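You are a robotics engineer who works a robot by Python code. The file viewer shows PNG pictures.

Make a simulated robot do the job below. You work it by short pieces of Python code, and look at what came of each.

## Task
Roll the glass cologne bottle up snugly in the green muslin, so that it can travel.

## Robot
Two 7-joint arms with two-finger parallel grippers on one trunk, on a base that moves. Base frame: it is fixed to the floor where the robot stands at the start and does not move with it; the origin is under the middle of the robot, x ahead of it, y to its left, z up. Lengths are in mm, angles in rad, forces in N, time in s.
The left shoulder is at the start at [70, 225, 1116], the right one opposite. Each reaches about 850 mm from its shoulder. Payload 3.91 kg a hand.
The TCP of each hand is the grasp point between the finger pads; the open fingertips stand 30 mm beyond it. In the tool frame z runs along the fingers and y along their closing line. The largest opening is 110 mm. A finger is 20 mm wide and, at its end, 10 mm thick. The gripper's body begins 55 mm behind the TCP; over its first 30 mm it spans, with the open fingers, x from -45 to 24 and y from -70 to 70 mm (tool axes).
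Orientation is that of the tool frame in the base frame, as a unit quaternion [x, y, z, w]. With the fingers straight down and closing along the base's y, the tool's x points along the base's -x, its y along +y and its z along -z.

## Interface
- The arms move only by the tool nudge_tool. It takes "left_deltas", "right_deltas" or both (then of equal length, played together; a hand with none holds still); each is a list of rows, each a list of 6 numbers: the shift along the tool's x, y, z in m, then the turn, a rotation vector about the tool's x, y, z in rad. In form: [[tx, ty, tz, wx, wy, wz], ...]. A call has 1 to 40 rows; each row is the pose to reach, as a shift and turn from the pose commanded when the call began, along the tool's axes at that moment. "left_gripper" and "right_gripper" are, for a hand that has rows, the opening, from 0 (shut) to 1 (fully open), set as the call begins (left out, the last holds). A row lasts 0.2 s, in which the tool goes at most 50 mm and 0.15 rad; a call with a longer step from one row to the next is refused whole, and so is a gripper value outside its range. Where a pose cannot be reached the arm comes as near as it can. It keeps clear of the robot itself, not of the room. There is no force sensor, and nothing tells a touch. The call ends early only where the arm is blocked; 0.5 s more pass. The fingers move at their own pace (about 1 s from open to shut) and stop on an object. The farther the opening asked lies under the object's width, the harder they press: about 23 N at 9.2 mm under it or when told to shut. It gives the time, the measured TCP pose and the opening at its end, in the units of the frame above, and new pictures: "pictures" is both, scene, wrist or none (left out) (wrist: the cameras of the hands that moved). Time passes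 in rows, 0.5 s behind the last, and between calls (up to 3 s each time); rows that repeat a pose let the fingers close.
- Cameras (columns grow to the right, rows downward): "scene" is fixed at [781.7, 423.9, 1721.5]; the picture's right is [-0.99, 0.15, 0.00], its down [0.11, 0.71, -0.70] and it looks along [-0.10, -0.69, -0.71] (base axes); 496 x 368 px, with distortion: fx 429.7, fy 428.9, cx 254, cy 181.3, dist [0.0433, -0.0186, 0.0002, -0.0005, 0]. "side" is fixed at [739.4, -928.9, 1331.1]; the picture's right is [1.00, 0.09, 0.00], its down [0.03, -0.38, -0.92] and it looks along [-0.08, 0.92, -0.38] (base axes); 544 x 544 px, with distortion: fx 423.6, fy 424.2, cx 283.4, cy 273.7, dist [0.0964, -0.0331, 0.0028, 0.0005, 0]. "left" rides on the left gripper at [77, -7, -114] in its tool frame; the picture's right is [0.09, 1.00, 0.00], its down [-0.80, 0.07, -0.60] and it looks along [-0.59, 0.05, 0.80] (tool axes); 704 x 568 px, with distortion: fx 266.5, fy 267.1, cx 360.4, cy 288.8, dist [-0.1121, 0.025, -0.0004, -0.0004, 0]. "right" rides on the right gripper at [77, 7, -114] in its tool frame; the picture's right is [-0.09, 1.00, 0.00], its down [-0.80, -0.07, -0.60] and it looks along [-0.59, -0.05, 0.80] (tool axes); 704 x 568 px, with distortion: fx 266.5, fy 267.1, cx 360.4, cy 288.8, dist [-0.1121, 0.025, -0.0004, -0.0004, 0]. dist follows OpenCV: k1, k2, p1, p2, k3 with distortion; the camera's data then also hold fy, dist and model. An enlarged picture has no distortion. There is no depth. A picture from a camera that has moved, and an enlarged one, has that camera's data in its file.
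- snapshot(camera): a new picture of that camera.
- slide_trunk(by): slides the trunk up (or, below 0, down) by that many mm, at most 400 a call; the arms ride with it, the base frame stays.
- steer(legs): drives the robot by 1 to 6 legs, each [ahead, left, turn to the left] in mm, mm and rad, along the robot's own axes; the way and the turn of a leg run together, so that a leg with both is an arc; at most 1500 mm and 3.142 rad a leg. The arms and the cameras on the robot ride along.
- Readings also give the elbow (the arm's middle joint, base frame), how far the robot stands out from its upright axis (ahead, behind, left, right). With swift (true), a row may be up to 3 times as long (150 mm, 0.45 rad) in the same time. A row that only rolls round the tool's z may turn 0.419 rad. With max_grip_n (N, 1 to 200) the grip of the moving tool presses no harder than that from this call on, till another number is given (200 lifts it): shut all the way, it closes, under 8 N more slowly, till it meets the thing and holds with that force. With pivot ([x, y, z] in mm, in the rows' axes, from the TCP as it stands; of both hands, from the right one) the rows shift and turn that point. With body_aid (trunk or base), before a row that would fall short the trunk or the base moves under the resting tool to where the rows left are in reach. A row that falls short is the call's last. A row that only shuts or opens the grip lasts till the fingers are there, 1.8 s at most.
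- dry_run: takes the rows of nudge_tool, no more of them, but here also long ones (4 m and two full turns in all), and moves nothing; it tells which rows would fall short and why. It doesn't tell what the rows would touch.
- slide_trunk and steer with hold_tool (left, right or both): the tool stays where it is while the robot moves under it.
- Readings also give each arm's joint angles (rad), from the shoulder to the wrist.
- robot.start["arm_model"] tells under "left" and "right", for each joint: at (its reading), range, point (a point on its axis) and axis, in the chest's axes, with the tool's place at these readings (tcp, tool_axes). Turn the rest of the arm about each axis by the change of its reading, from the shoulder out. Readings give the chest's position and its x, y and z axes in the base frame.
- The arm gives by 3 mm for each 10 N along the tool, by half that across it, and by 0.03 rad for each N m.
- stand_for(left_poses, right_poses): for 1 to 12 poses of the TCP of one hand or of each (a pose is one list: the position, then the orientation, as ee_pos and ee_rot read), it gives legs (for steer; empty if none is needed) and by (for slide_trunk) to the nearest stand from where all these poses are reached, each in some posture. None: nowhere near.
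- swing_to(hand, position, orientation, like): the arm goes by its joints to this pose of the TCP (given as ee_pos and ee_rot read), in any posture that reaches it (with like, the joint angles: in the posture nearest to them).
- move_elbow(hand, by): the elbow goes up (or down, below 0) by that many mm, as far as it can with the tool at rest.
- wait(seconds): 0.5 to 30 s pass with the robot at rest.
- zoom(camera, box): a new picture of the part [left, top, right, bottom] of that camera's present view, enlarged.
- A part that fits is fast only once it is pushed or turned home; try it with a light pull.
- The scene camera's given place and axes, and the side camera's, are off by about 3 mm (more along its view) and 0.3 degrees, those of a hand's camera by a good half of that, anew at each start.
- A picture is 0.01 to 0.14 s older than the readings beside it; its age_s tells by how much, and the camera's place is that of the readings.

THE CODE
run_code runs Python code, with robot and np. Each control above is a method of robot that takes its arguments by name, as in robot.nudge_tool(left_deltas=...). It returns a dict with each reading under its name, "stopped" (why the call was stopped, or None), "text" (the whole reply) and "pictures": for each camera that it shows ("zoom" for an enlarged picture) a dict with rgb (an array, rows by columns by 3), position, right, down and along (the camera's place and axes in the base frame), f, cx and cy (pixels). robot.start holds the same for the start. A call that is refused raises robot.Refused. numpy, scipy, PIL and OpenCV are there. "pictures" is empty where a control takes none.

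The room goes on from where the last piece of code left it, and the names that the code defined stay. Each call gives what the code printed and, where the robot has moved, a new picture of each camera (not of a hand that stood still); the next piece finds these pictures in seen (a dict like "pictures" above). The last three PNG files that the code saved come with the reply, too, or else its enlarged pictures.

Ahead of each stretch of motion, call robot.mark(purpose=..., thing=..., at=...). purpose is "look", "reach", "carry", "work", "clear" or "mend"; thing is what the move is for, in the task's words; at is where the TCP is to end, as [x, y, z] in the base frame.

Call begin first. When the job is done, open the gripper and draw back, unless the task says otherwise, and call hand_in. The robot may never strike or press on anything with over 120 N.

Request:
begin()

```text
The code runs in /workdir/runs/start0.
time: 0.0
left_ee_pos: [432.4, 97.5, 1165.6]
left_ee_rot: [0.0, 1.0, 0.001, -0.001]
left_opening: 110.2
left_joint angles: [2.763, 0.248, -2.197, 1.587, -1.461, 1.119, 2.58]
left_elbow: [189.4, 281.0, 1385.0]
right_ee_pos: [369.9, -354.9, 1132.1]
right_ee_rot: [0.0, 1.0, 0.0, -0.001]
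right_opening: 110.2
right_joint angles: [0.08, 2.525, 0.248, 1.902, -1.463, 0.997, 2.049]
right_elbow: [69.5, -394.2, 1363.7]
trunk travel left (down, up): [-611.0, 329.0]
robot x, y, heading: [3.1, -2.6, 0.004]
stands out: [484.0, 265.0, 356.0, 473.0]
chest position: [2.5, -1.7, 1115.5]
chest axes: [[1.0, 0.0, -0.003], [0.0, 1.0, 0.001], [0.003, -0.001, 1.0]]
at 0 s; pictures: scene, right, left, side
```

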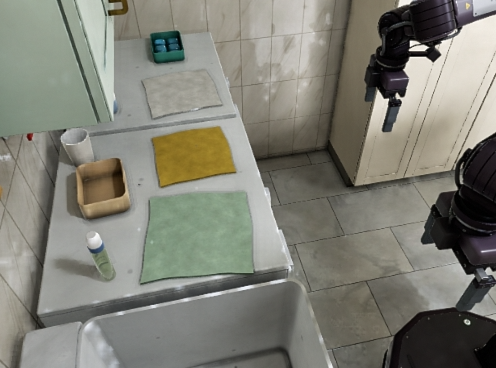

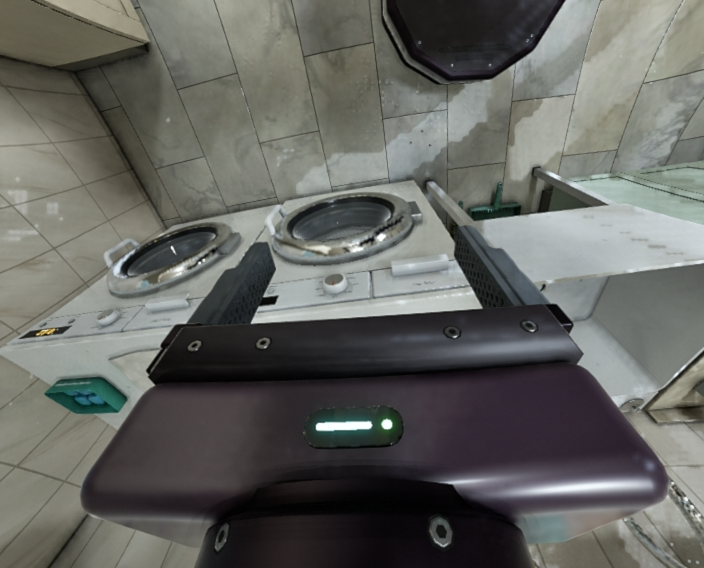

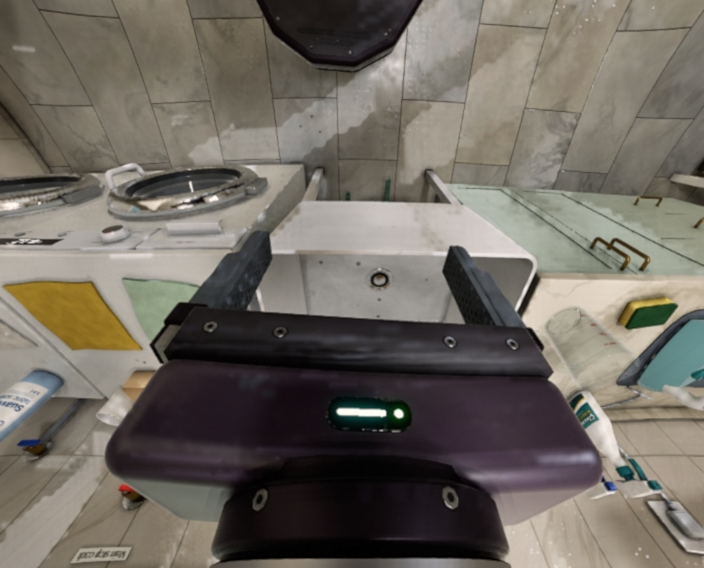

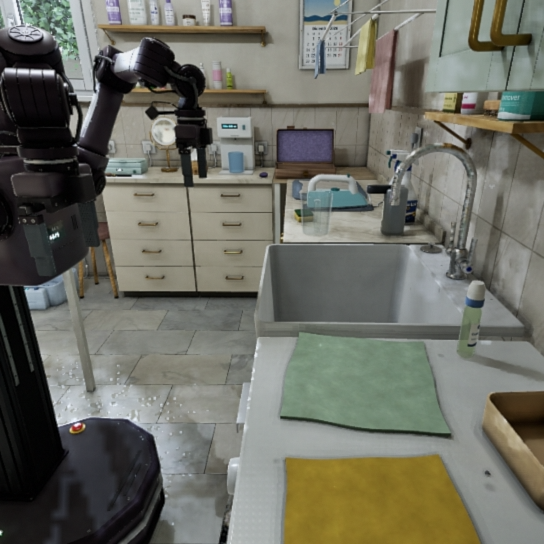

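```python
import numpy as np, cv2
from PIL import Image
print(robot.start.keys())
for k,v in robot.start['pictures'].items():
    print(k,{a:(b if a!='rgb' else b.shape) for a,b in v.items()})
print(robot.start['arm_model'])
z1=robot.zoom(camera='scene',box=[60,170,280,310])
z2=robot.zoom(camera='side',box=[260,260,520,460])
z3=robot.zoom(camera='side',box=[430,270,520,370])
print(z1['text'])
```

```text
dict_keys(['stopped', 'text', 'time', 'left_ee_pos', 'left_ee_rot', 'left_opening', 'left_joint angles', 'left_elbow', 'right_ee_pos', 'right_ee_rot', 'right_opening', 'right_joint angles', 'right_elbow', 'trunk travel left (down, up)', 'robot x, y, heading', 'stands out', 'chest position', 'chest axes', 'pictures', 'arm_model'])
scene {'position': array([ 781.7,  423.9, 1721.5]), 'right': array([-0.9888,  0.1495,  0.    ]), 'down': array([ 0.1068,  0.7067, -0.6994]), 'along': array([-0.1045, -0.6915, -0.7148]), 'f': 429.7, 'cx': 254.0, 'cy': 181.3, 'fy': 428.9, 'dist': array([ 0.0433, -0.0186,  0.0002, -0.0005,  0.    ]), 'model': 'radial', 'age_s': 0.042, 'rgb': (368, 496, 3)}
right {'position': array([ 294.1, -347.9, 1247.3]), 'right': array([0.0871, 0.9962, 0.0013]), 'down': array([ 0.8015, -0.0709,  0.5937]), 'along': array([ 0.5915, -0.0507, -0.8047]), 'f': 266.5, 'cx': 360.4, 'cy': 288.8, 'fy': 267.1, 'dist': array([-0.1121,  0.025 , -0.0004, -0.0004,  0.    ]), 'model': 'radial', 'age_s': 0.033, 'rgb': (568, 704, 3)}
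left {'position': array([ 357.5,   90.7, 1280.4]), 'right': array([-0.0871,  0.9962,  0.0012]), 'down': array([0.801 , 0.0694, 0.5947]), 'along': array([ 0.5923,  0.0527, -0.804 ]), 'f': 266.5, 'cx': 360.4, 'cy': 288.8, 'fy': 267.1, 'dist': array([-0.1121,  0.025 , -0.0004, -0.0004,  0.    ]), 'model': 'radial', 'age_s': 0.048, 'rgb': (568, 704, 3)}
side {'position': array([ 739.4, -928.9, 1331.1]), 'right': array([0.9959, 0.0902, 0.    ]), 'down': array([ 0.0346, -0.3815, -0.9237]), 'along': array([-0.0833,  0.9199, -0.3831]), 'f': 423.6, 'cx': 283.4, 'cy': 273.7, 'fy': 424.2, 'dist': array([ 0.0964, -0.0331,  0.0028,  0.0005,  0.    ]), 'model': 'radial', 'age_s': 0.037, 'rgb': (544, 544, 3)}
{'left': {'at': [2.76321, 0.24696, -2.19737, 1.58598, -1.46154, 1.11911, 2.57995], 'range': [[-1.15192, 2.96706], [-0.40143, 2.56563], [-2.56563, 2.56563], [0.03491, 2.51327], [-1.46608, 1.46608], [-2.00713, 2.00713], [-3.00197, 3.00197]], 'point': [[66.7, 156.2, 0.2], [66.7, 226.2, 0.2], [98.7, 248.2, 81.3], [185.7, 284.1, 270.1], [367.6, 63.8, 275.7], [424.9, 99.7, 243.2], [425.2, 99.7, 188.2]], 'axis': [[0.0, -1.0, 0.001], [-0.9303, 0.0004, 0.3667], [-0.3556, -0.2454, -0.9018], [0.701, 0.5681, -0.431], [-0.365, -0.2334, -0.9013], [-0.5325, 0.8464, -0.0035], [-0.0049, 0.0011, 1.0]], 'slides': [False, False, False, False, False, False, False], 'tcp': [425.9, 99.5, 53.2], 'tool_axes': [[-1.0, 0.0001, -0.0049], [0.0001, 1.0, -0.0011], [0.0049, -0.0011, -1.0]]}, 'right': {'at': [0.08116, 2.52479, 0.24766, 1.90189, -1.46328, 0.99693, 2.04867], 'range': [[-1.15192, 2.96706], [-0.40143, 2.56563], [-2.56563, 2.56563], [0.03491, 2.51327], [-1.46608, 1.46608], [-2.00713, 2.00713], [-3.00197, 3.00197]], 'point': [[66.7, -153.8, 0.5], [66.7, -223.8, 0.6], [60.5, -275.8, 73.8], [65.2, -393.1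, 249.1], [333.6, -295.3, 250.5], [362.8, -351.3, 210.0], [363.1, -351.3, 155.0]], 'axis': [[0.0, -1.0, 0.001], [-0.9965, -0.0001, -0.084], [-0.0685, -0.5776, 0.8134], [-0.2914, 0.7914, 0.5375], [0.2454, -0.4812, 0.8416], [0.888, 0.4598, 0.004], [0.005, -0.001, -1.0]], 'slides': [False, False, False, False, False, False, False], 'tcp': [363.8, -351.5, 20.0], 'tool_axes': [[-1.0, 0.0, -0.005], [0.0, 1.0, -0.001], [0.005, -0.001, -1.0]]}}
2.27 times; it has an f, cx and cy of its own
at 0 s; pictures: 002_zoom.png, 003_zoom.png, 004_zoom.png
```

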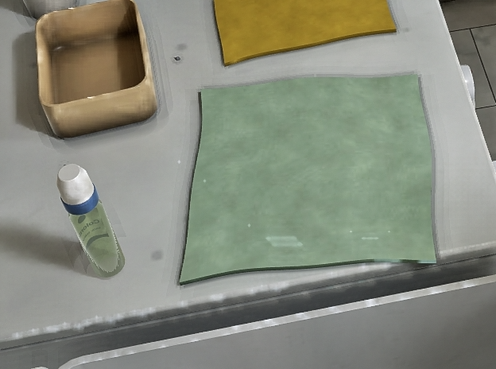

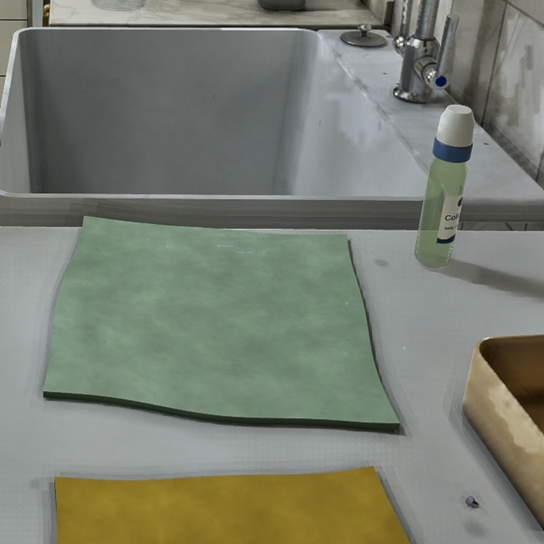

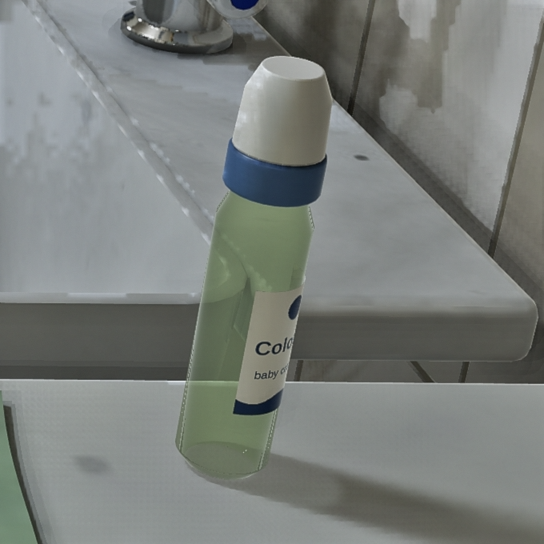

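```python
def cam(p): return {k:v for k,v in p.items() if k!='rgb'}
def ray(p,u,v):
    f=p['f']; fy=p.get('fy',f)
    if 'dist' in p and p['dist'] is not None:
        K=np.array([[f,0,p['cx']],[0,fy,p['cy']],[0,0,1]])
        x,y=cv2.undistortPoints(np.array([[[u,v]]],float),K,np.array(p['dist'],float))[0,0]
    else:
        x=(u-p['cx'])/f; y=(v-p['cy'])/fy
    d=x*np.array(p['right'])+y*np.array(p['down'])+np.array(p['along'])
    return np.array(p['position'],float),d/np.linalg.norm(d)
def proj(p,X):
    X=np.array(X,float)-np.array(p['position'])
    x=X@np.array(p['right']); y=X@np.array(p['down']); z=X@np.array(p['along'])
    x=x/z;y=y/z
    if 'dist' in p and p['dist'] is not None:
        k1,k2,p1,p2,k3=p['dist']; r2=x*x+y*y
        s=1+k1*r2+k2*r2*r2+k3*r2**3
        x,y=x*s+2*p1*x*y+p2*(r2+2*x*x), y*s+p1*(r2+2*y*y)+2*p2*x*y
    return np.array([p['cx']+p['f']*x,p['cy']+p.get('fy',p['f'])*y]).T
def tri(*obs):
    A=np.zeros((3,3));b=np.zeros(3);R=[]
    for p,u,v in obs:
        o,d=ray(p,u,v);M=np.eye(3)-np.outer(d,d);A+=M;b+=M@o;R.append((o,M))
    X=np.linalg.solve(A,b)
    return X.round(1),[round(float(np.linalg.norm(M@(X-o))),1) for o,M in R]
def onz(p,u,v,z):
    o,d=ray(p,u,v);return (o+d*(z-o[2])/d[2]).round(1)
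def Z(c,box):
    return robot.zoom(camera=c,box=box)['pictures']['zoom']
def save(p,name,s=2):
    im=Image.fromarray(p['rgb'] if isinstance(p,dict) else p); im=im.resize((int(im.width*s),int(im.height*s)),Image.LANCZOS); im.save(name)
a=z1['pictures']['zoom'];b=z2['pictures']['zoom'];c=z3['pictures']['zoom']
print(cam(a),cam(b))
print('near-y+ x-',tri((a,436,262),(b,84,216)))
print('y+ x+',tri((a,179,282),(b,347,235)))
print('y- x+',tri((a,200,88),(b,399,424)))
print('y- x-',tri((a,419,75),(b,44,392)))
print('cap top',tri((a,71,172),(c,293,68)))
print('bottom',tri((a,106,266),(c,221,455)))
d=Z('scene',[70,220,130,290]); save(d,'d.png')
e=Z('scene',[130,180,270,295]); save(e,'e.png')
f=Z('side',[270,320,460,450]); save(f,'f.png')
```

```text
{'position': array([ 781.7,  423.9, 1721.5]), 'right': array([-0.9888,  0.1495,  0.    ]), 'down': array([ 0.1068,  0.7067, -0.6994]), 'along': array([-0.1045, -0.6915, -0.7148]), 'f': 976.3, 'cx': 436.9, 'cy': 51.3, 'age_s': 0.042} {'position': array([ 739.4, -928.9, 1331.1]), 'right': array([0.9959, 0.0902, 0.    ]), 'down': array([ 0.0346, -0.3815, -0.9237]), 'along': array([-0.0833,  0.9199, -0.3831]), 'f': 907.6, 'cx': 50.0, 'cy': 91.3, 'age_s': 0.037}
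near-y+ x- (array([ 701. , -115.8,  854.9]), [0.1, 0.1])
y+ x+ (array([ 961.4, -131. ,  855.9]), [0.7, 0.7])
y- x+ (array([ 944.4, -393.9,  857.2]), [0.1, 0.1])
y- x- (array([ 683.7, -379.1,  853.4]), [1.4, 1.4])
cap top (array([1032. , -164.4, 1008.6]), [1.7, 1.7])
bottom (array([1035.2, -162.6,  852.9]), [0.6, 0.6])
at 0 s; pictures: d.png, e.png, f.png
```

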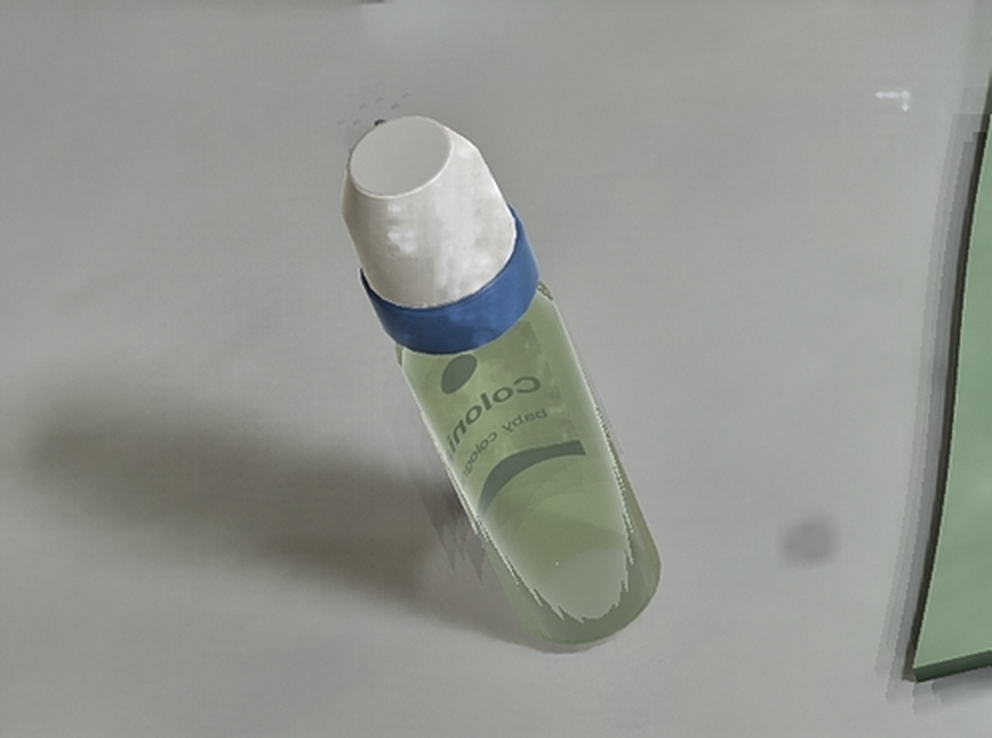

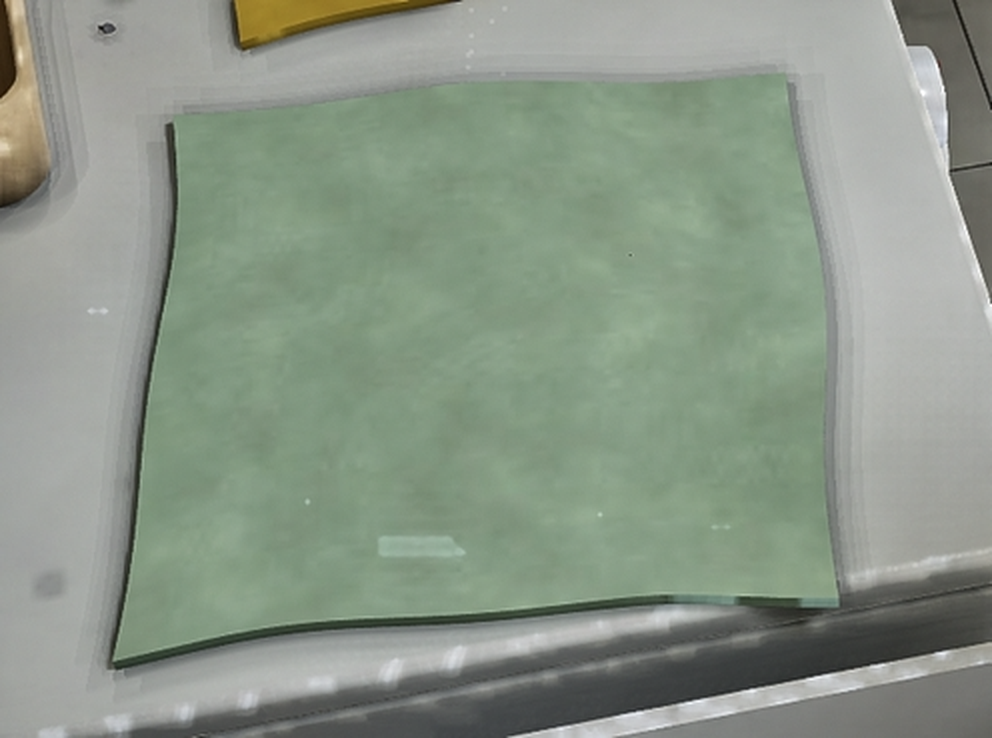

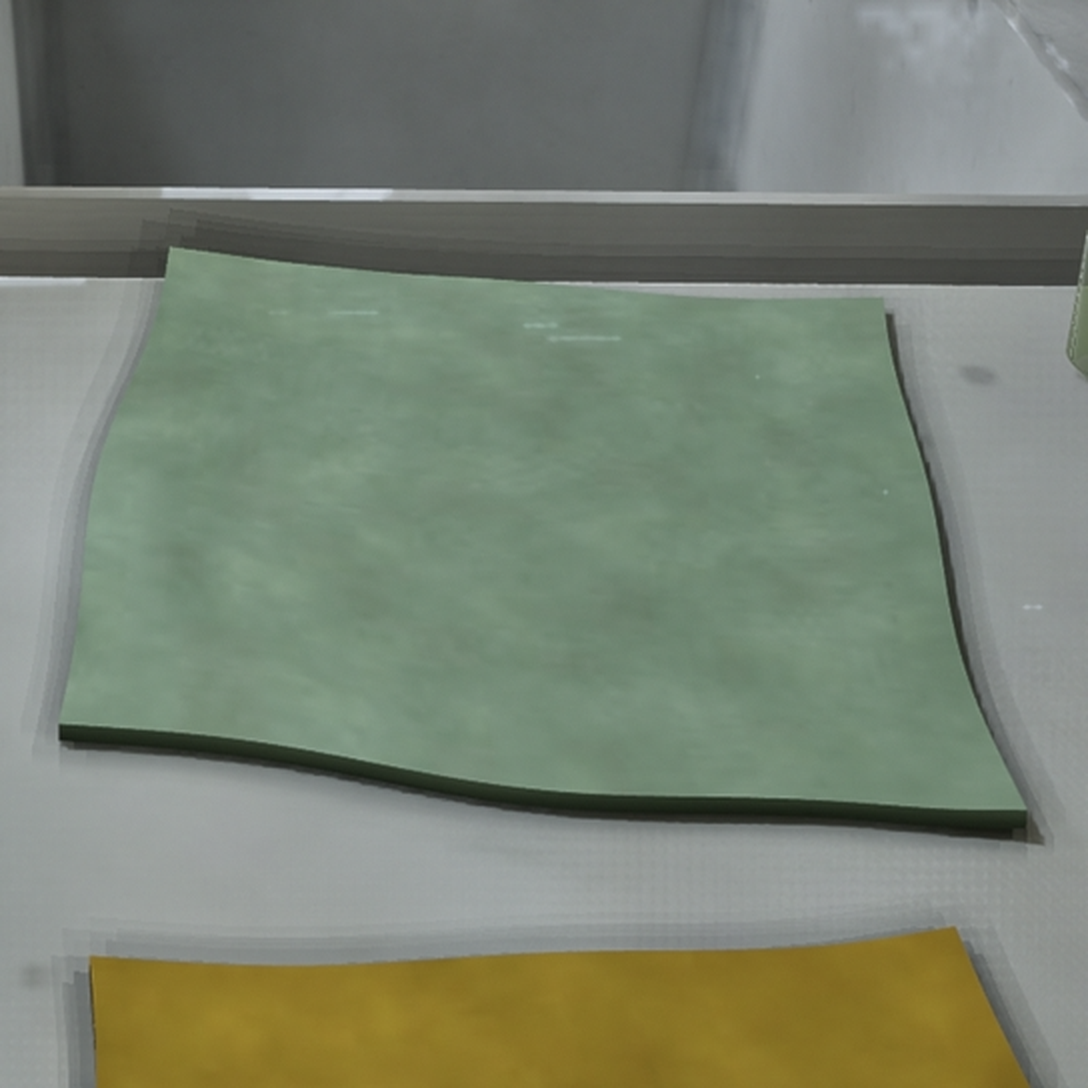

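```python
S0=robot.start['pictures']
print('corners')
C=[tri((e,837/2,598/2),(f,170/2,246/2)),tri((e,114/2,660/2),(f,884/2,298/2)),tri((e,174/2,115/2),(f,1027/2,810/2)),tri((e,787/2,73/2),(f,59/2,724/2))]
for x in C: print(x)
print('captop',tri((d,400/2,156/2),(c,293,68)))
# widths
for nm,(u1,v1,u2,v2),z in [('body',(191,350,291,365),890),('ring',(224,165,326,178),968),('cap',(236,125,330,135),985)]:
    dist=(np.array([1034,-163,z])-c['position'])@c['along']
    o1,d1=ray(c,u1,v1);o2,d2=ray(c,u2,v2)
    print(nm,np.arccos(d1@d2)*np.linalg.norm(np.array([1034,-163,z])-c['position']))
g=Z('scene',[0,0,330,245]); save(g,'g.png')
h=Z('side',[200,230,544,544]); save(h,'h.png')
save(S0['side'],'i.png')
```

```text
corners
(array([ 701.2, -117.3,  856.5]), [0.2, 0.2])
(array([ 960.9, -130.9,  856.3]), [1.1, 1.1])
(array([ 944.2, -392.6,  856.8]), [1.0, 1.0])
(array([ 684.1, -379.7,  854.4]), [0.4, 0.4])
captop (array([1032.9, -163.9, 1008.6]), [0.9, 0.9])
body 33.472748740811795
ring 32.789141329459014
cap 29.88990155269887
at 0 s; pictures: g.png, h.png, i.png
```

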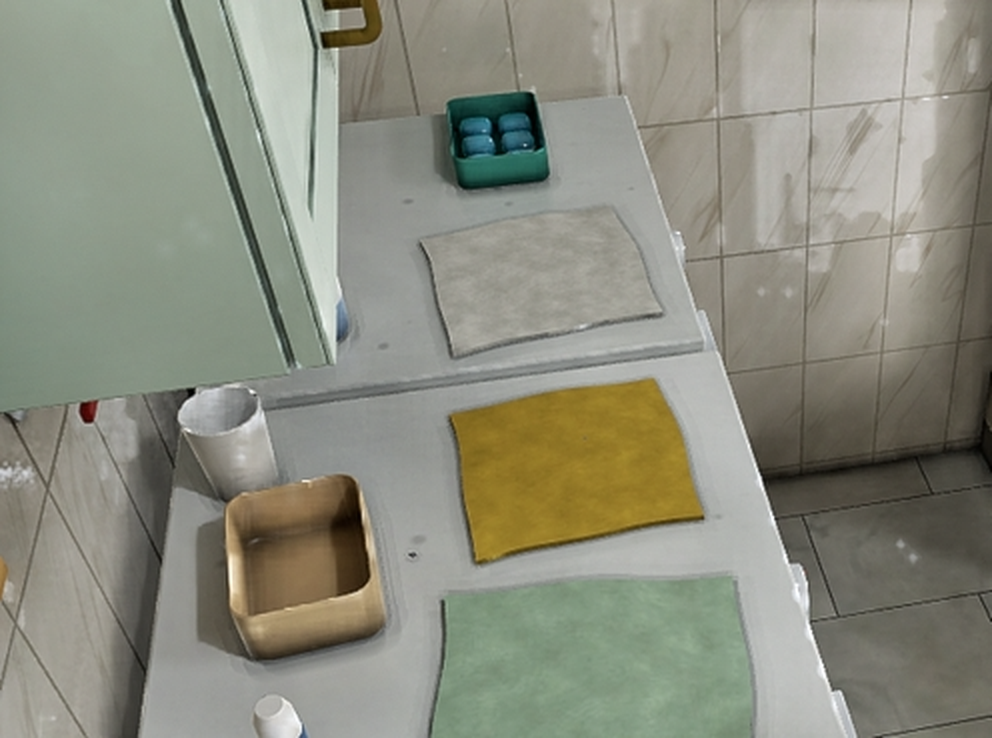

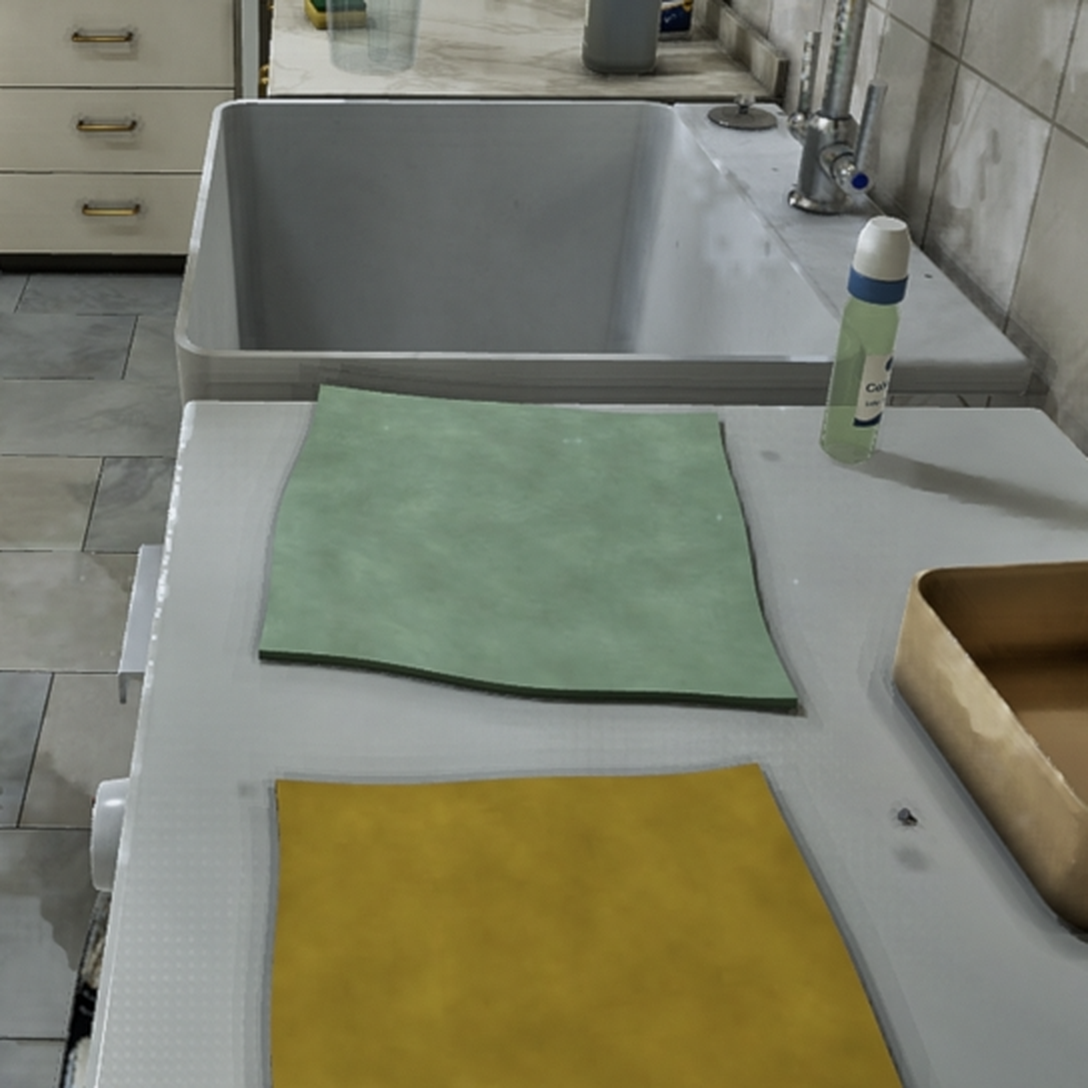

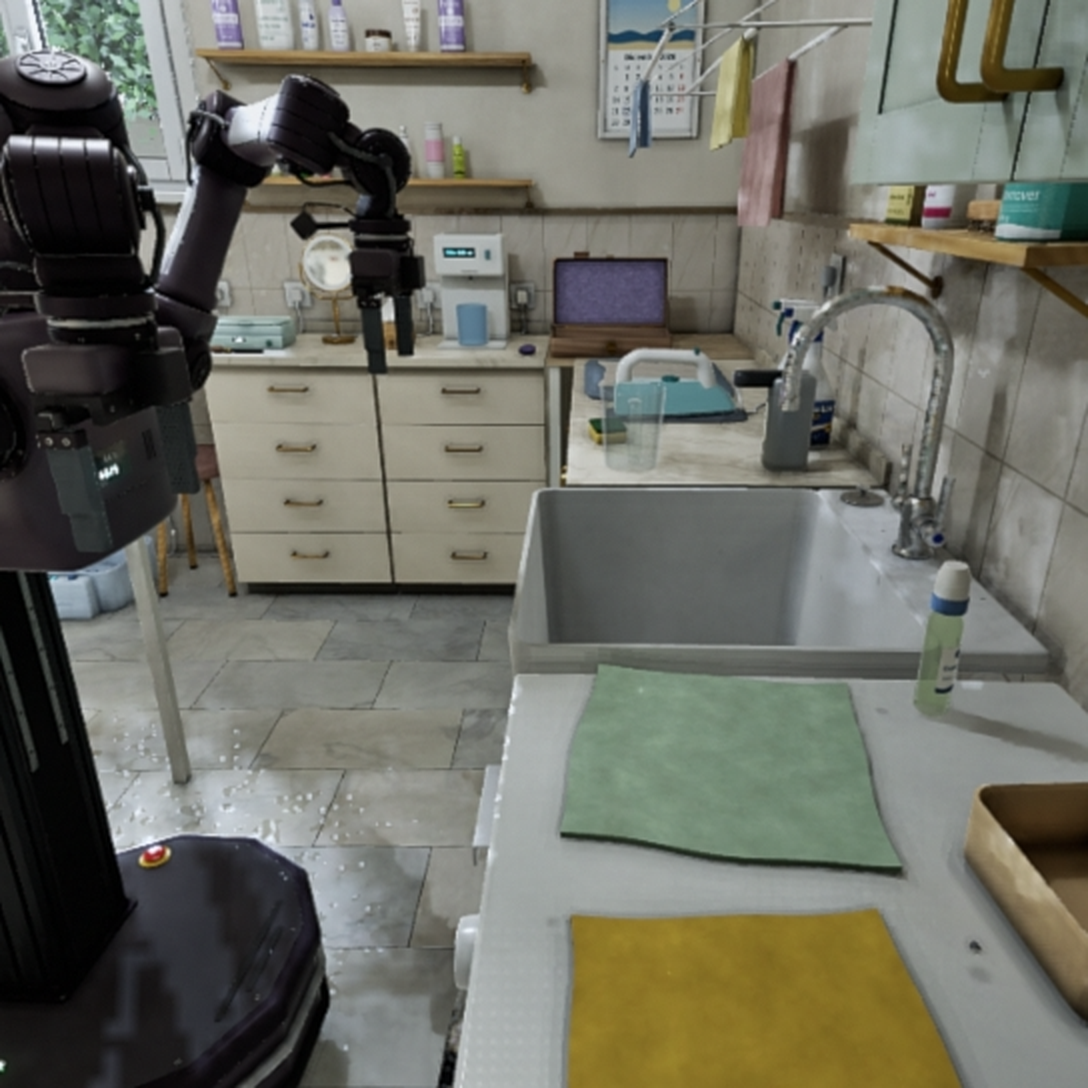

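```python
print('spot',tri((g,412/2,555/2),(h,906/2,817/2)))
print('spot2',tri((e,106/2,29/2),(h,906/2,817/2)))
print('spot3',tri((e,49/2,584/2),(f,978/2,375/2)))
print('spot4',tri((g,418/2,540/2),(h,911/2,859/2)))
print('spot5',tri((g,713/2,517/2),(h,246/2,790/2)))
zt=850
for nm,(u,v) in dict(frontleft=(186,403),front2=(140,720),front3=(100,1080),backleft=(1040,410),leftmid=(600,405),boxc=(897,690),boxc2=(1080,930),yellow1=(277,780),yellow2=(760,765)).items(): print(nm,onz(h,u/2,v/2,zt))
print('box top',tri((g,372/2,592/2),(h,918/2,575/2)))
print('sink corner',tri((S0['scene'],303,285),(S0['side'],257,321)))
print('cabinet corner',tri((S0['scene'],113,121),(S0['side'],427,91)))
print('faucet top ray',ray(S0['side'],445,145), ray(S0['side'],395,203))
o,dd=ray(S0['side'],460,277); print('faucet base',o+dd*(870-o[2])/dd[2])
# cloth outline in scene zoom
im=e['rgb'].astype(int)
m=((im[...,1]-im[...,0])>14)&((im[...,1]-im[...,2])>12)&(im[...,1]>110)
cs,_=cv2.findContours(m.astype(np.uint8),cv2.RETR_EXTERNAL,cv2.CHAIN_APPROX_NONE)
cc=max(cs,key=len)[:,0]
OUT=np.array([onz(e,u,v,856) for u,v in cc])
print(OUT[::25])
# base outline
for nm in ['left','right']:
    print(nm, onz(S0[nm],340,70,250) if nm=='left' else onz(S0[nm],445,85,250))
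for u,v in [(328,1000),(305,870),(240,838)]: print('base',onz(S0['side'],u/2,v/2,280))
print('door', tri((S0['left'],170,190),(S0['right'],345,228)))
print('knob', tri((S0['left'],112,235),(S0['right'],335,284)))
```

```text
spot (array([ 975.9, -454.9,  850. ]), [0.6, 0.6])
spot2 (array([ 975.6, -455. ,  850. ]), [0.8, 0.8])
spot3 (array([ 986.1, -170.2,  850.5]), [0.5, 0.5])
spot4 (array([ 971.4, -475.9,  848.1]), [0.6, 0.6])
spot5 (array([ 689.3, -464.6,  848.5]), [2.3, 2.3])
frontleft [ 612.  -139.3  850. ]
front2 [ 632.3 -428.   850. ]
front3 [ 649.  -602.7  850. ]
backleft [1179.2  -96.9  850. ]
leftmid [ 888.4 -116.8  850. ]
boxc [ 998.3 -374.8  850. ]
boxc2 [1026.8 -506.9  850. ]
yellow1 [ 700.5 -458.8  850. ]
yellow2 [ 919.9 -430.1  850. ]
box top (array([ 998.9, -360.2,  906.8]), [4.2, 4.2])
sink corner (array([597.1, -70.9, 853.6]), [3.2, 3.2])
cabinet corner (array([ 910.5, -103. , 1335.1]), [1.6, 1.6])
faucet top ray (array([ 739.4, -928.9, 1331.1]), array([ 0.25175403,  0.96291983, -0.09698101])) (array([ 739.4, -928.9, 1331.1]), array([ 0.1635168 ,  0.96172123, -0.21989664]))
faucet base [1124.63695078  199.95858778  870.        ]
[[ 694.6 -379.3  856. ]
 [ 716.2 -379.   856. ]
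 [ 737.5 -379.9  856. ]
 [ 758.6 -384.3  856. ]
 [ 779.7 -387.5  856. ]
 [ 800.8 -390.7  856. ]
 [ 822.  -392.7  856. ]
 [ 843.3 -392.4  856. ]
 [ 864.5 -390.9  856. ]
 [ 885.6 -390.6  856. ]
 [ 906.5 -390.3  856. ]
 [ 927.5 -391.2  856. ]
 [ 943.2 -385.5  856. ]
 [ 941.1 -357.1  856. ]
 [ 941.4 -330.   856. ]
 [ 943.4 -304.   856. ]
 [ 946.8 -279.1  856. ]
 [ 949.3 -254.9  856. ]
 [ 951.8 -231.4  856. ]
 [ 952.7 -208.3  856. ]
 [ 953.6 -186.   856. ]
 [ 955.2 -164.5  856. ]
 [ 958.1 -143.7  856. ]
 [ 952.9 -132.2  856. ]
 [ 935.3 -134.5  856. ]
 [ 917.6 -136.   856. ]
 [ 899.8 -136.6  856. ]
 [ 882.  -136.4  856. ]
 [ 864.1 -134.6  856. ]
 [ 846.2 -132.7  856. ]
 [ 828.3 -131.7  856. ]
 [ 810.3 -130.6  856. ]
 [ 792.2 -130.4  856. ]
 [ 774.1 -129.4  856. ]
 [ 756.8 -126.8  856. ]
 [ 739.  -123.2  856. ]
 [ 721.7 -121.5  856. ]
 [ 707.  -116.7  856. ]
 [ 701.1 -131.2  856. ]
 [ 700.2 -153.   856. ]
 [ 698.4 -175.4  856. ]
 [ 695.1 -198.2  856. ]
 [ 690.8 -221.6  856. ]
 [ 687.3 -245.9  856. ]
 [ 685.2 -271.2  856. ]
 [ 685.5 -297.7  856. ]
 [ 686.5 -325.3  856. ]
 [ 686.  -353.5  856. ]
 [ 689.5 -378.6  856. ]]
left [274.4  20.6 250. ]
right [264.8 -78.6 250. ]
base [326.6 -75.3 280. ]
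base [201.4 158.1 280. ]
base [ 59.8 224.1 280. ]
door (array([ 588.9, -415.3,  565.8]), [2.7, 2.7])
knob (array([ 622.5, -431.1,  781.8]), [3.1, 3.1])
at 0 s; pictures: none, as the robot has not moved
```

```python
p1=Z('side',[275,375,365,465]); save(p1,'d.png')
p2=Z('side',[365,375,455,465]); save(p2,'e.png')
p3=Z('scene',[190,240,272,301]); save(p3,'f.png')
```

```text
at 0 s; pictures: d.png, e.png, f.png
```

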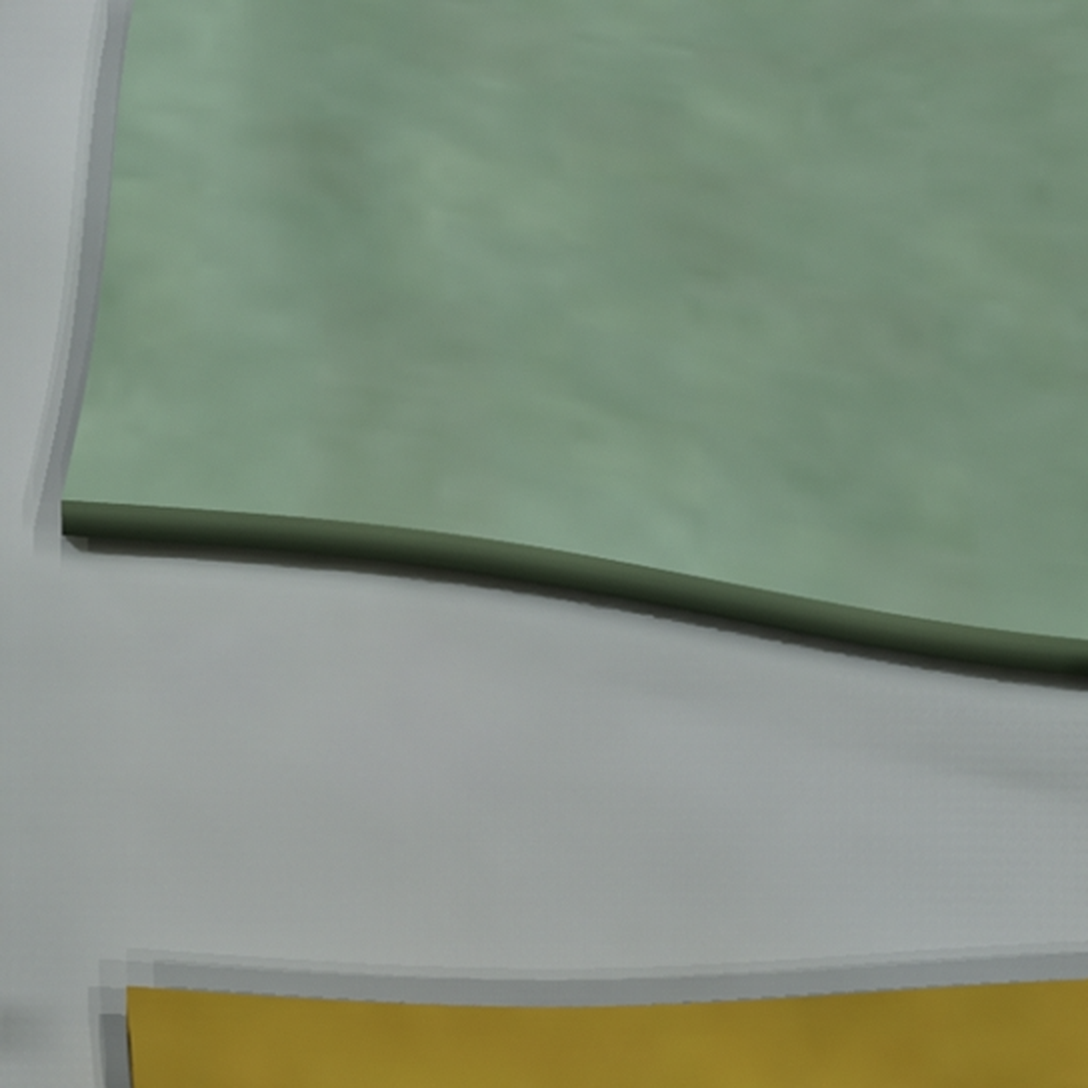

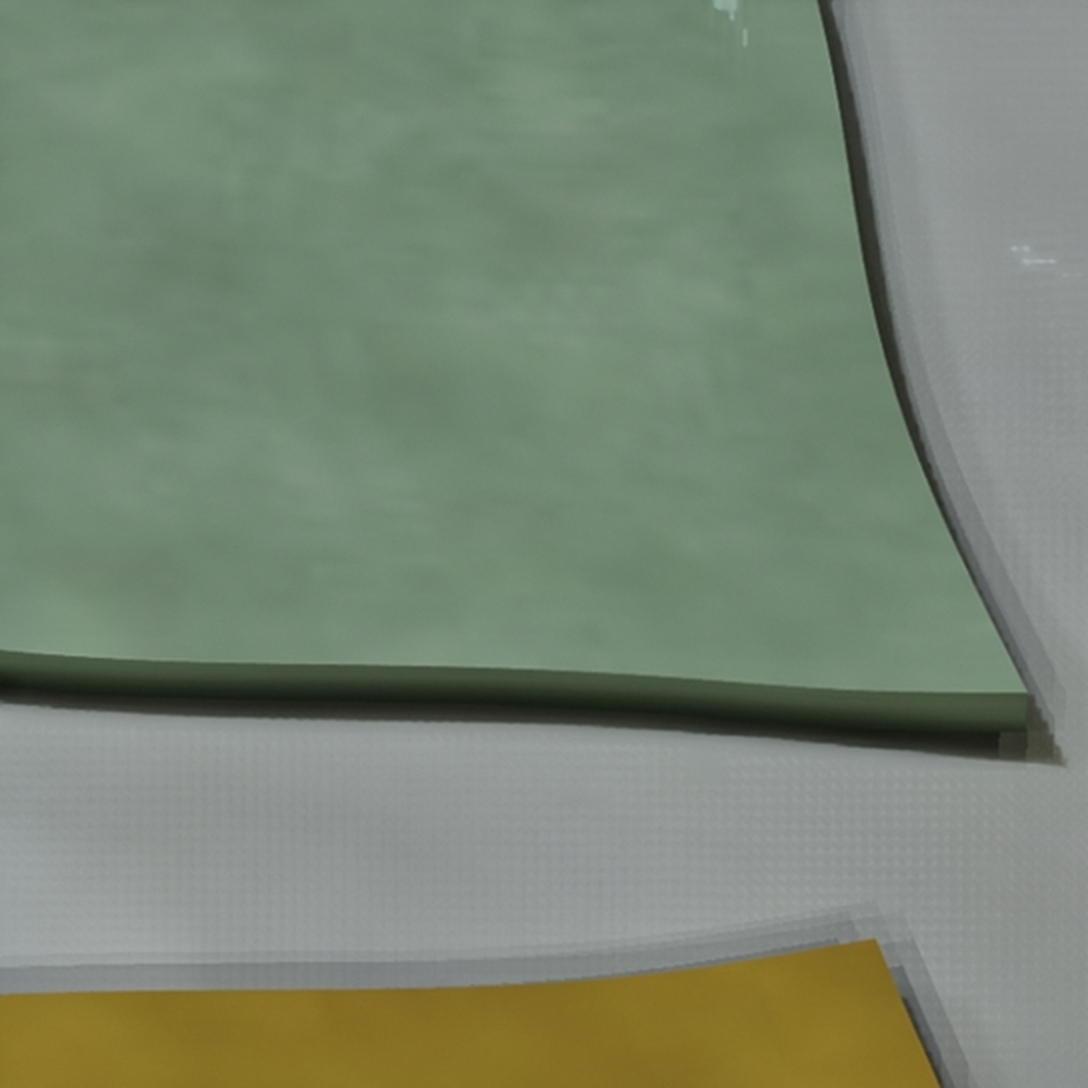

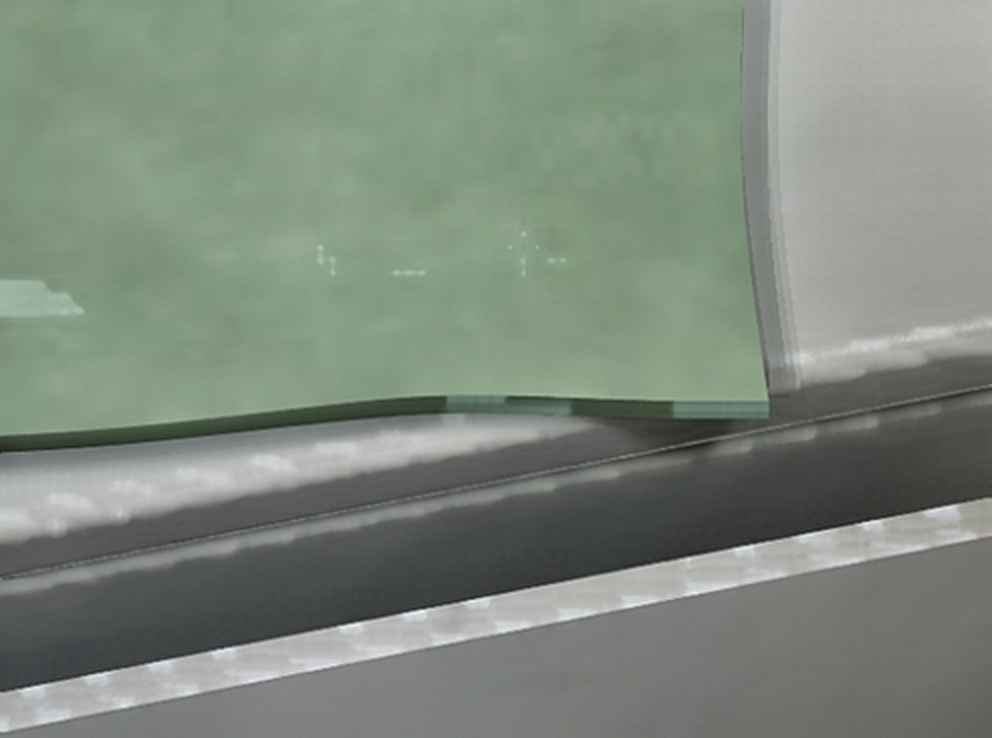

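```python
from scipy.spatial.transform import Rotation as Rot, Slerp
from scipy.optimize import least_squares
AM=robot.start['arm_model']
def fk(h,q,pts=False):
    m=AM[h];R=np.eye(3);t=np.zeros(3);P=[]
    for i in range(7):
        a_=np.array(m['axis'][i]);a_=a_/np.linalg.norm(a_);p=np.array(m['point'][i])
        P.append(R@p+t)
        th=q[i]-m['at'][i];K=np.array([[0,-a_[2],a_[1]],[a_[2],0,-a_[0]],[-a_[1],a_[0],0]])
        Ri=np.eye(3)+np.sin(th)*K+(1-np.cos(th))*K@K
        t=R@(p-Ri@p)+t;R=R@Ri
    T=R@np.array(m['tool_axes']).T;p=R@np.array(m['tcp'])+t
    return (p,T,P) if pts else (p,T)
def ik(h,p,T,q0,mar=0.04):
    rg=np.array(AM[h]['range']);lo=rg[:,0]+mar;hi=rg[:,1]-mar
    q0=np.clip(q0,lo+1e-4,hi-1e-4)
    def r(q):
        pp,TT=fk(h,q)
        return np.r_[(pp-p),200*Rot.from_matrix(T.T@TT).as_rotvec(),0.5*(q-q0)]
    s=least_squares(r,q0,bounds=(lo,hi),max_nfev=60)
    return s.x,np.linalg.norm(s.fun[:6])
def Rz(a): return Rot.from_rotvec([0,0,a]).as_matrix()
def Ry(a): return Rot.from_rotvec([0,a,0]).as_matrix()
def Rx(a): return Rot.from_rotvec([a,0,0]).as_matrix()
D=np.pi/180
TL=np.array([[0,1,0],[1,0,0],[0,0,-1.]]).T
TR=np.array([[0,-1,0],[-1,0,0],[0,0,-1.]]).T
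for h_ in ['left']:
    print([np.round(x) for x in fk(h_,AM[h_]['at'],True)[2]])
    qs=np.array(AM[h_]['at'])
    for cz in [1000,1100,1200,1300]:
        print('chest z',cz)
        for X in [700,780,860,940]:
            ok=[]
            p=np.array([X-250,70,885-cz])
            q0,er=ik(h_,p,TL,qs)
            for sg in [-1,1]:
                q=q0
                for ph in range(0,91,10):
                    q,er=ik(h_,p,Ry(sg*ph*D)@TL,q)
                    if er<2: ok.append(sg*ph)
            print(X,(min(ok),max(ok)) if ok else None,q0.round(2))
save(Z('side',[80,30,240,190]),'d.png')
```

```text
[array([ 67., 156.,   0.]), array([ 67., 226.,   0.]), array([ 99., 248.,  81.]), array([186., 284., 270.]), array([368.,  64., 276.]), array([425., 100., 243.]), array([425., 100., 188.])]
chest z 1000
700 (-70, 30) [ 2.56  0.23 -2.32  1.84 -0.87  0.81  1.53]
780 (-80, 10) [ 2.46  0.06 -2.49  1.52 -0.78  0.93  1.42]
860 (-90, 0) [ 2.21 -0.09 -2.53  1.   -1.02  1.06  1.08]
940 (-90, -20) [ 1.97 -0.19 -2.53  0.5  -1.21  1.05  0.77]
chest z 1100
700 (-60, 30) [ 2.35  0.2  -2.38  1.87 -0.78  0.57  1.59]
780 (-90, 20) [ 2.27  0.07 -2.49  1.55 -0.72  0.71  1.46]
860 (-90, 0) [ 2.07 -0.05 -2.53  1.09 -0.85  0.87  1.22]
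940 (-90, -10) [ 1.77 -0.21 -2.53  0.42 -1.14  0.96  0.81]
chest z 1200
700 (-90, 40) [ 2.12  0.14 -2.45  1.81 -0.7   0.36  1.59]
780 (-90, 20) [ 2.04  0.04 -2.53  1.48 -0.67  0.54  1.46]
860 (-90, 0) [ 1.85 -0.06 -2.53  1.02 -0.8   0.71  1.23]
940 (-90, -10) [ 1.57 -0.22 -2.53  0.34 -1.01  0.85  0.86]
chest z 1300
700 (-90, 30) [ 1.85  0.07 -2.53  1.65 -0.62  0.22  1.55]
780 (-90, 20) [ 1.76  0.02 -2.53  1.31 -0.67  0.4   1.39]
860 (-90, 0) [ 1.57 -0.11 -2.53  0.77 -0.8   0.63  1.14]
940 (-90, -20) [ 1.37 -0.22 -2.53  0.26 -0.84  0.72  0.92]
at 0 s; pictures: d.png
```

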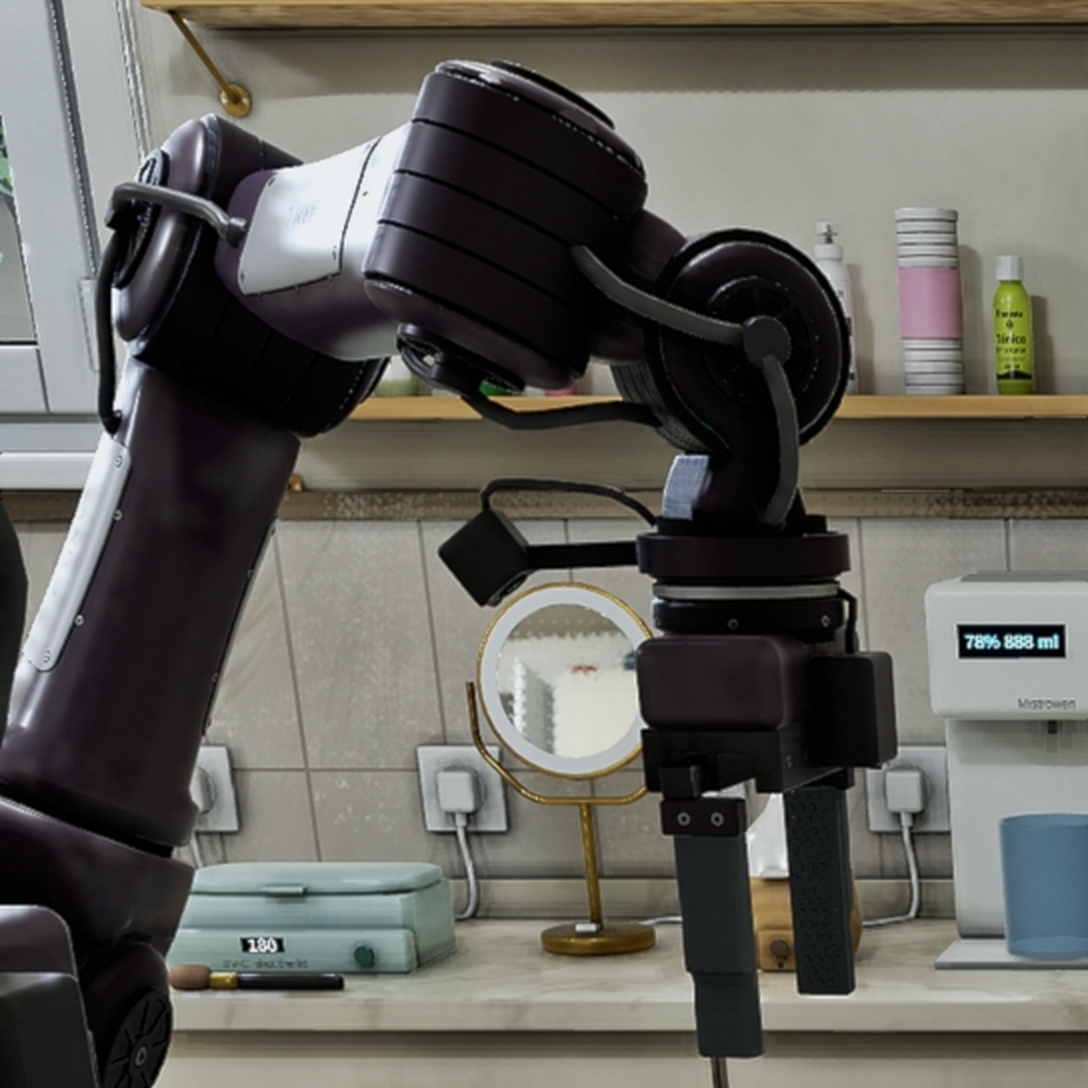

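```python
def edgeprof(p):
    g_=p['rgb'][...,1].astype(float);res=[]
    for u in range(36 if p is p1 else 0,544 if p is p1 else 508):
        col=g_[:,u];dd=np.diff(col);v=200+np.argmin(dd[200:400])
        w=-dd[v-1:v+2];w=np.clip(w,0,None);vv=(w*np.arange(v-1,v+2)).sum()/w.sum()+0.5
        o,d_=ray(p,u,vv);res.append(o+d_*(856-o[2])/d_[2])
    return np.array(res)
E=np.r_[edgeprof(p1),edgeprof(p2)];E=E[np.argsort(E[:,0])]
from scipy.signal import savgol_filter
xs=np.arange(E[0,0],E[-1,0],0.5);ys=np.interp(xs,E[:,0],E[:,1])
d1=savgol_filter(ys,17,2,deriv=1,delta=0.5)
img=np.full((500,1100,3),255,np.uint8)
for x,y,s in zip(xs,ys,d1):
    cv2.circle(img,(int((x-xs[0])*4)+20,int(250-s*1000)),1,(255,0,0),-1)
    cv2.circle(img,(int((x-xs[0])*4)+20,int(250-(y-ys.mean())*20)),1,(0,0,255),-1)
Image.fromarray(img).save('d.png')
L=Z('left',[230,0,450,110]);R_=Z('right',[360,0,580,110])
save(L,'e.png',1.3);save(R_,'f.png',1.3)
```

```text
at 0 s; pictures: d.png, e.png, f.png
```

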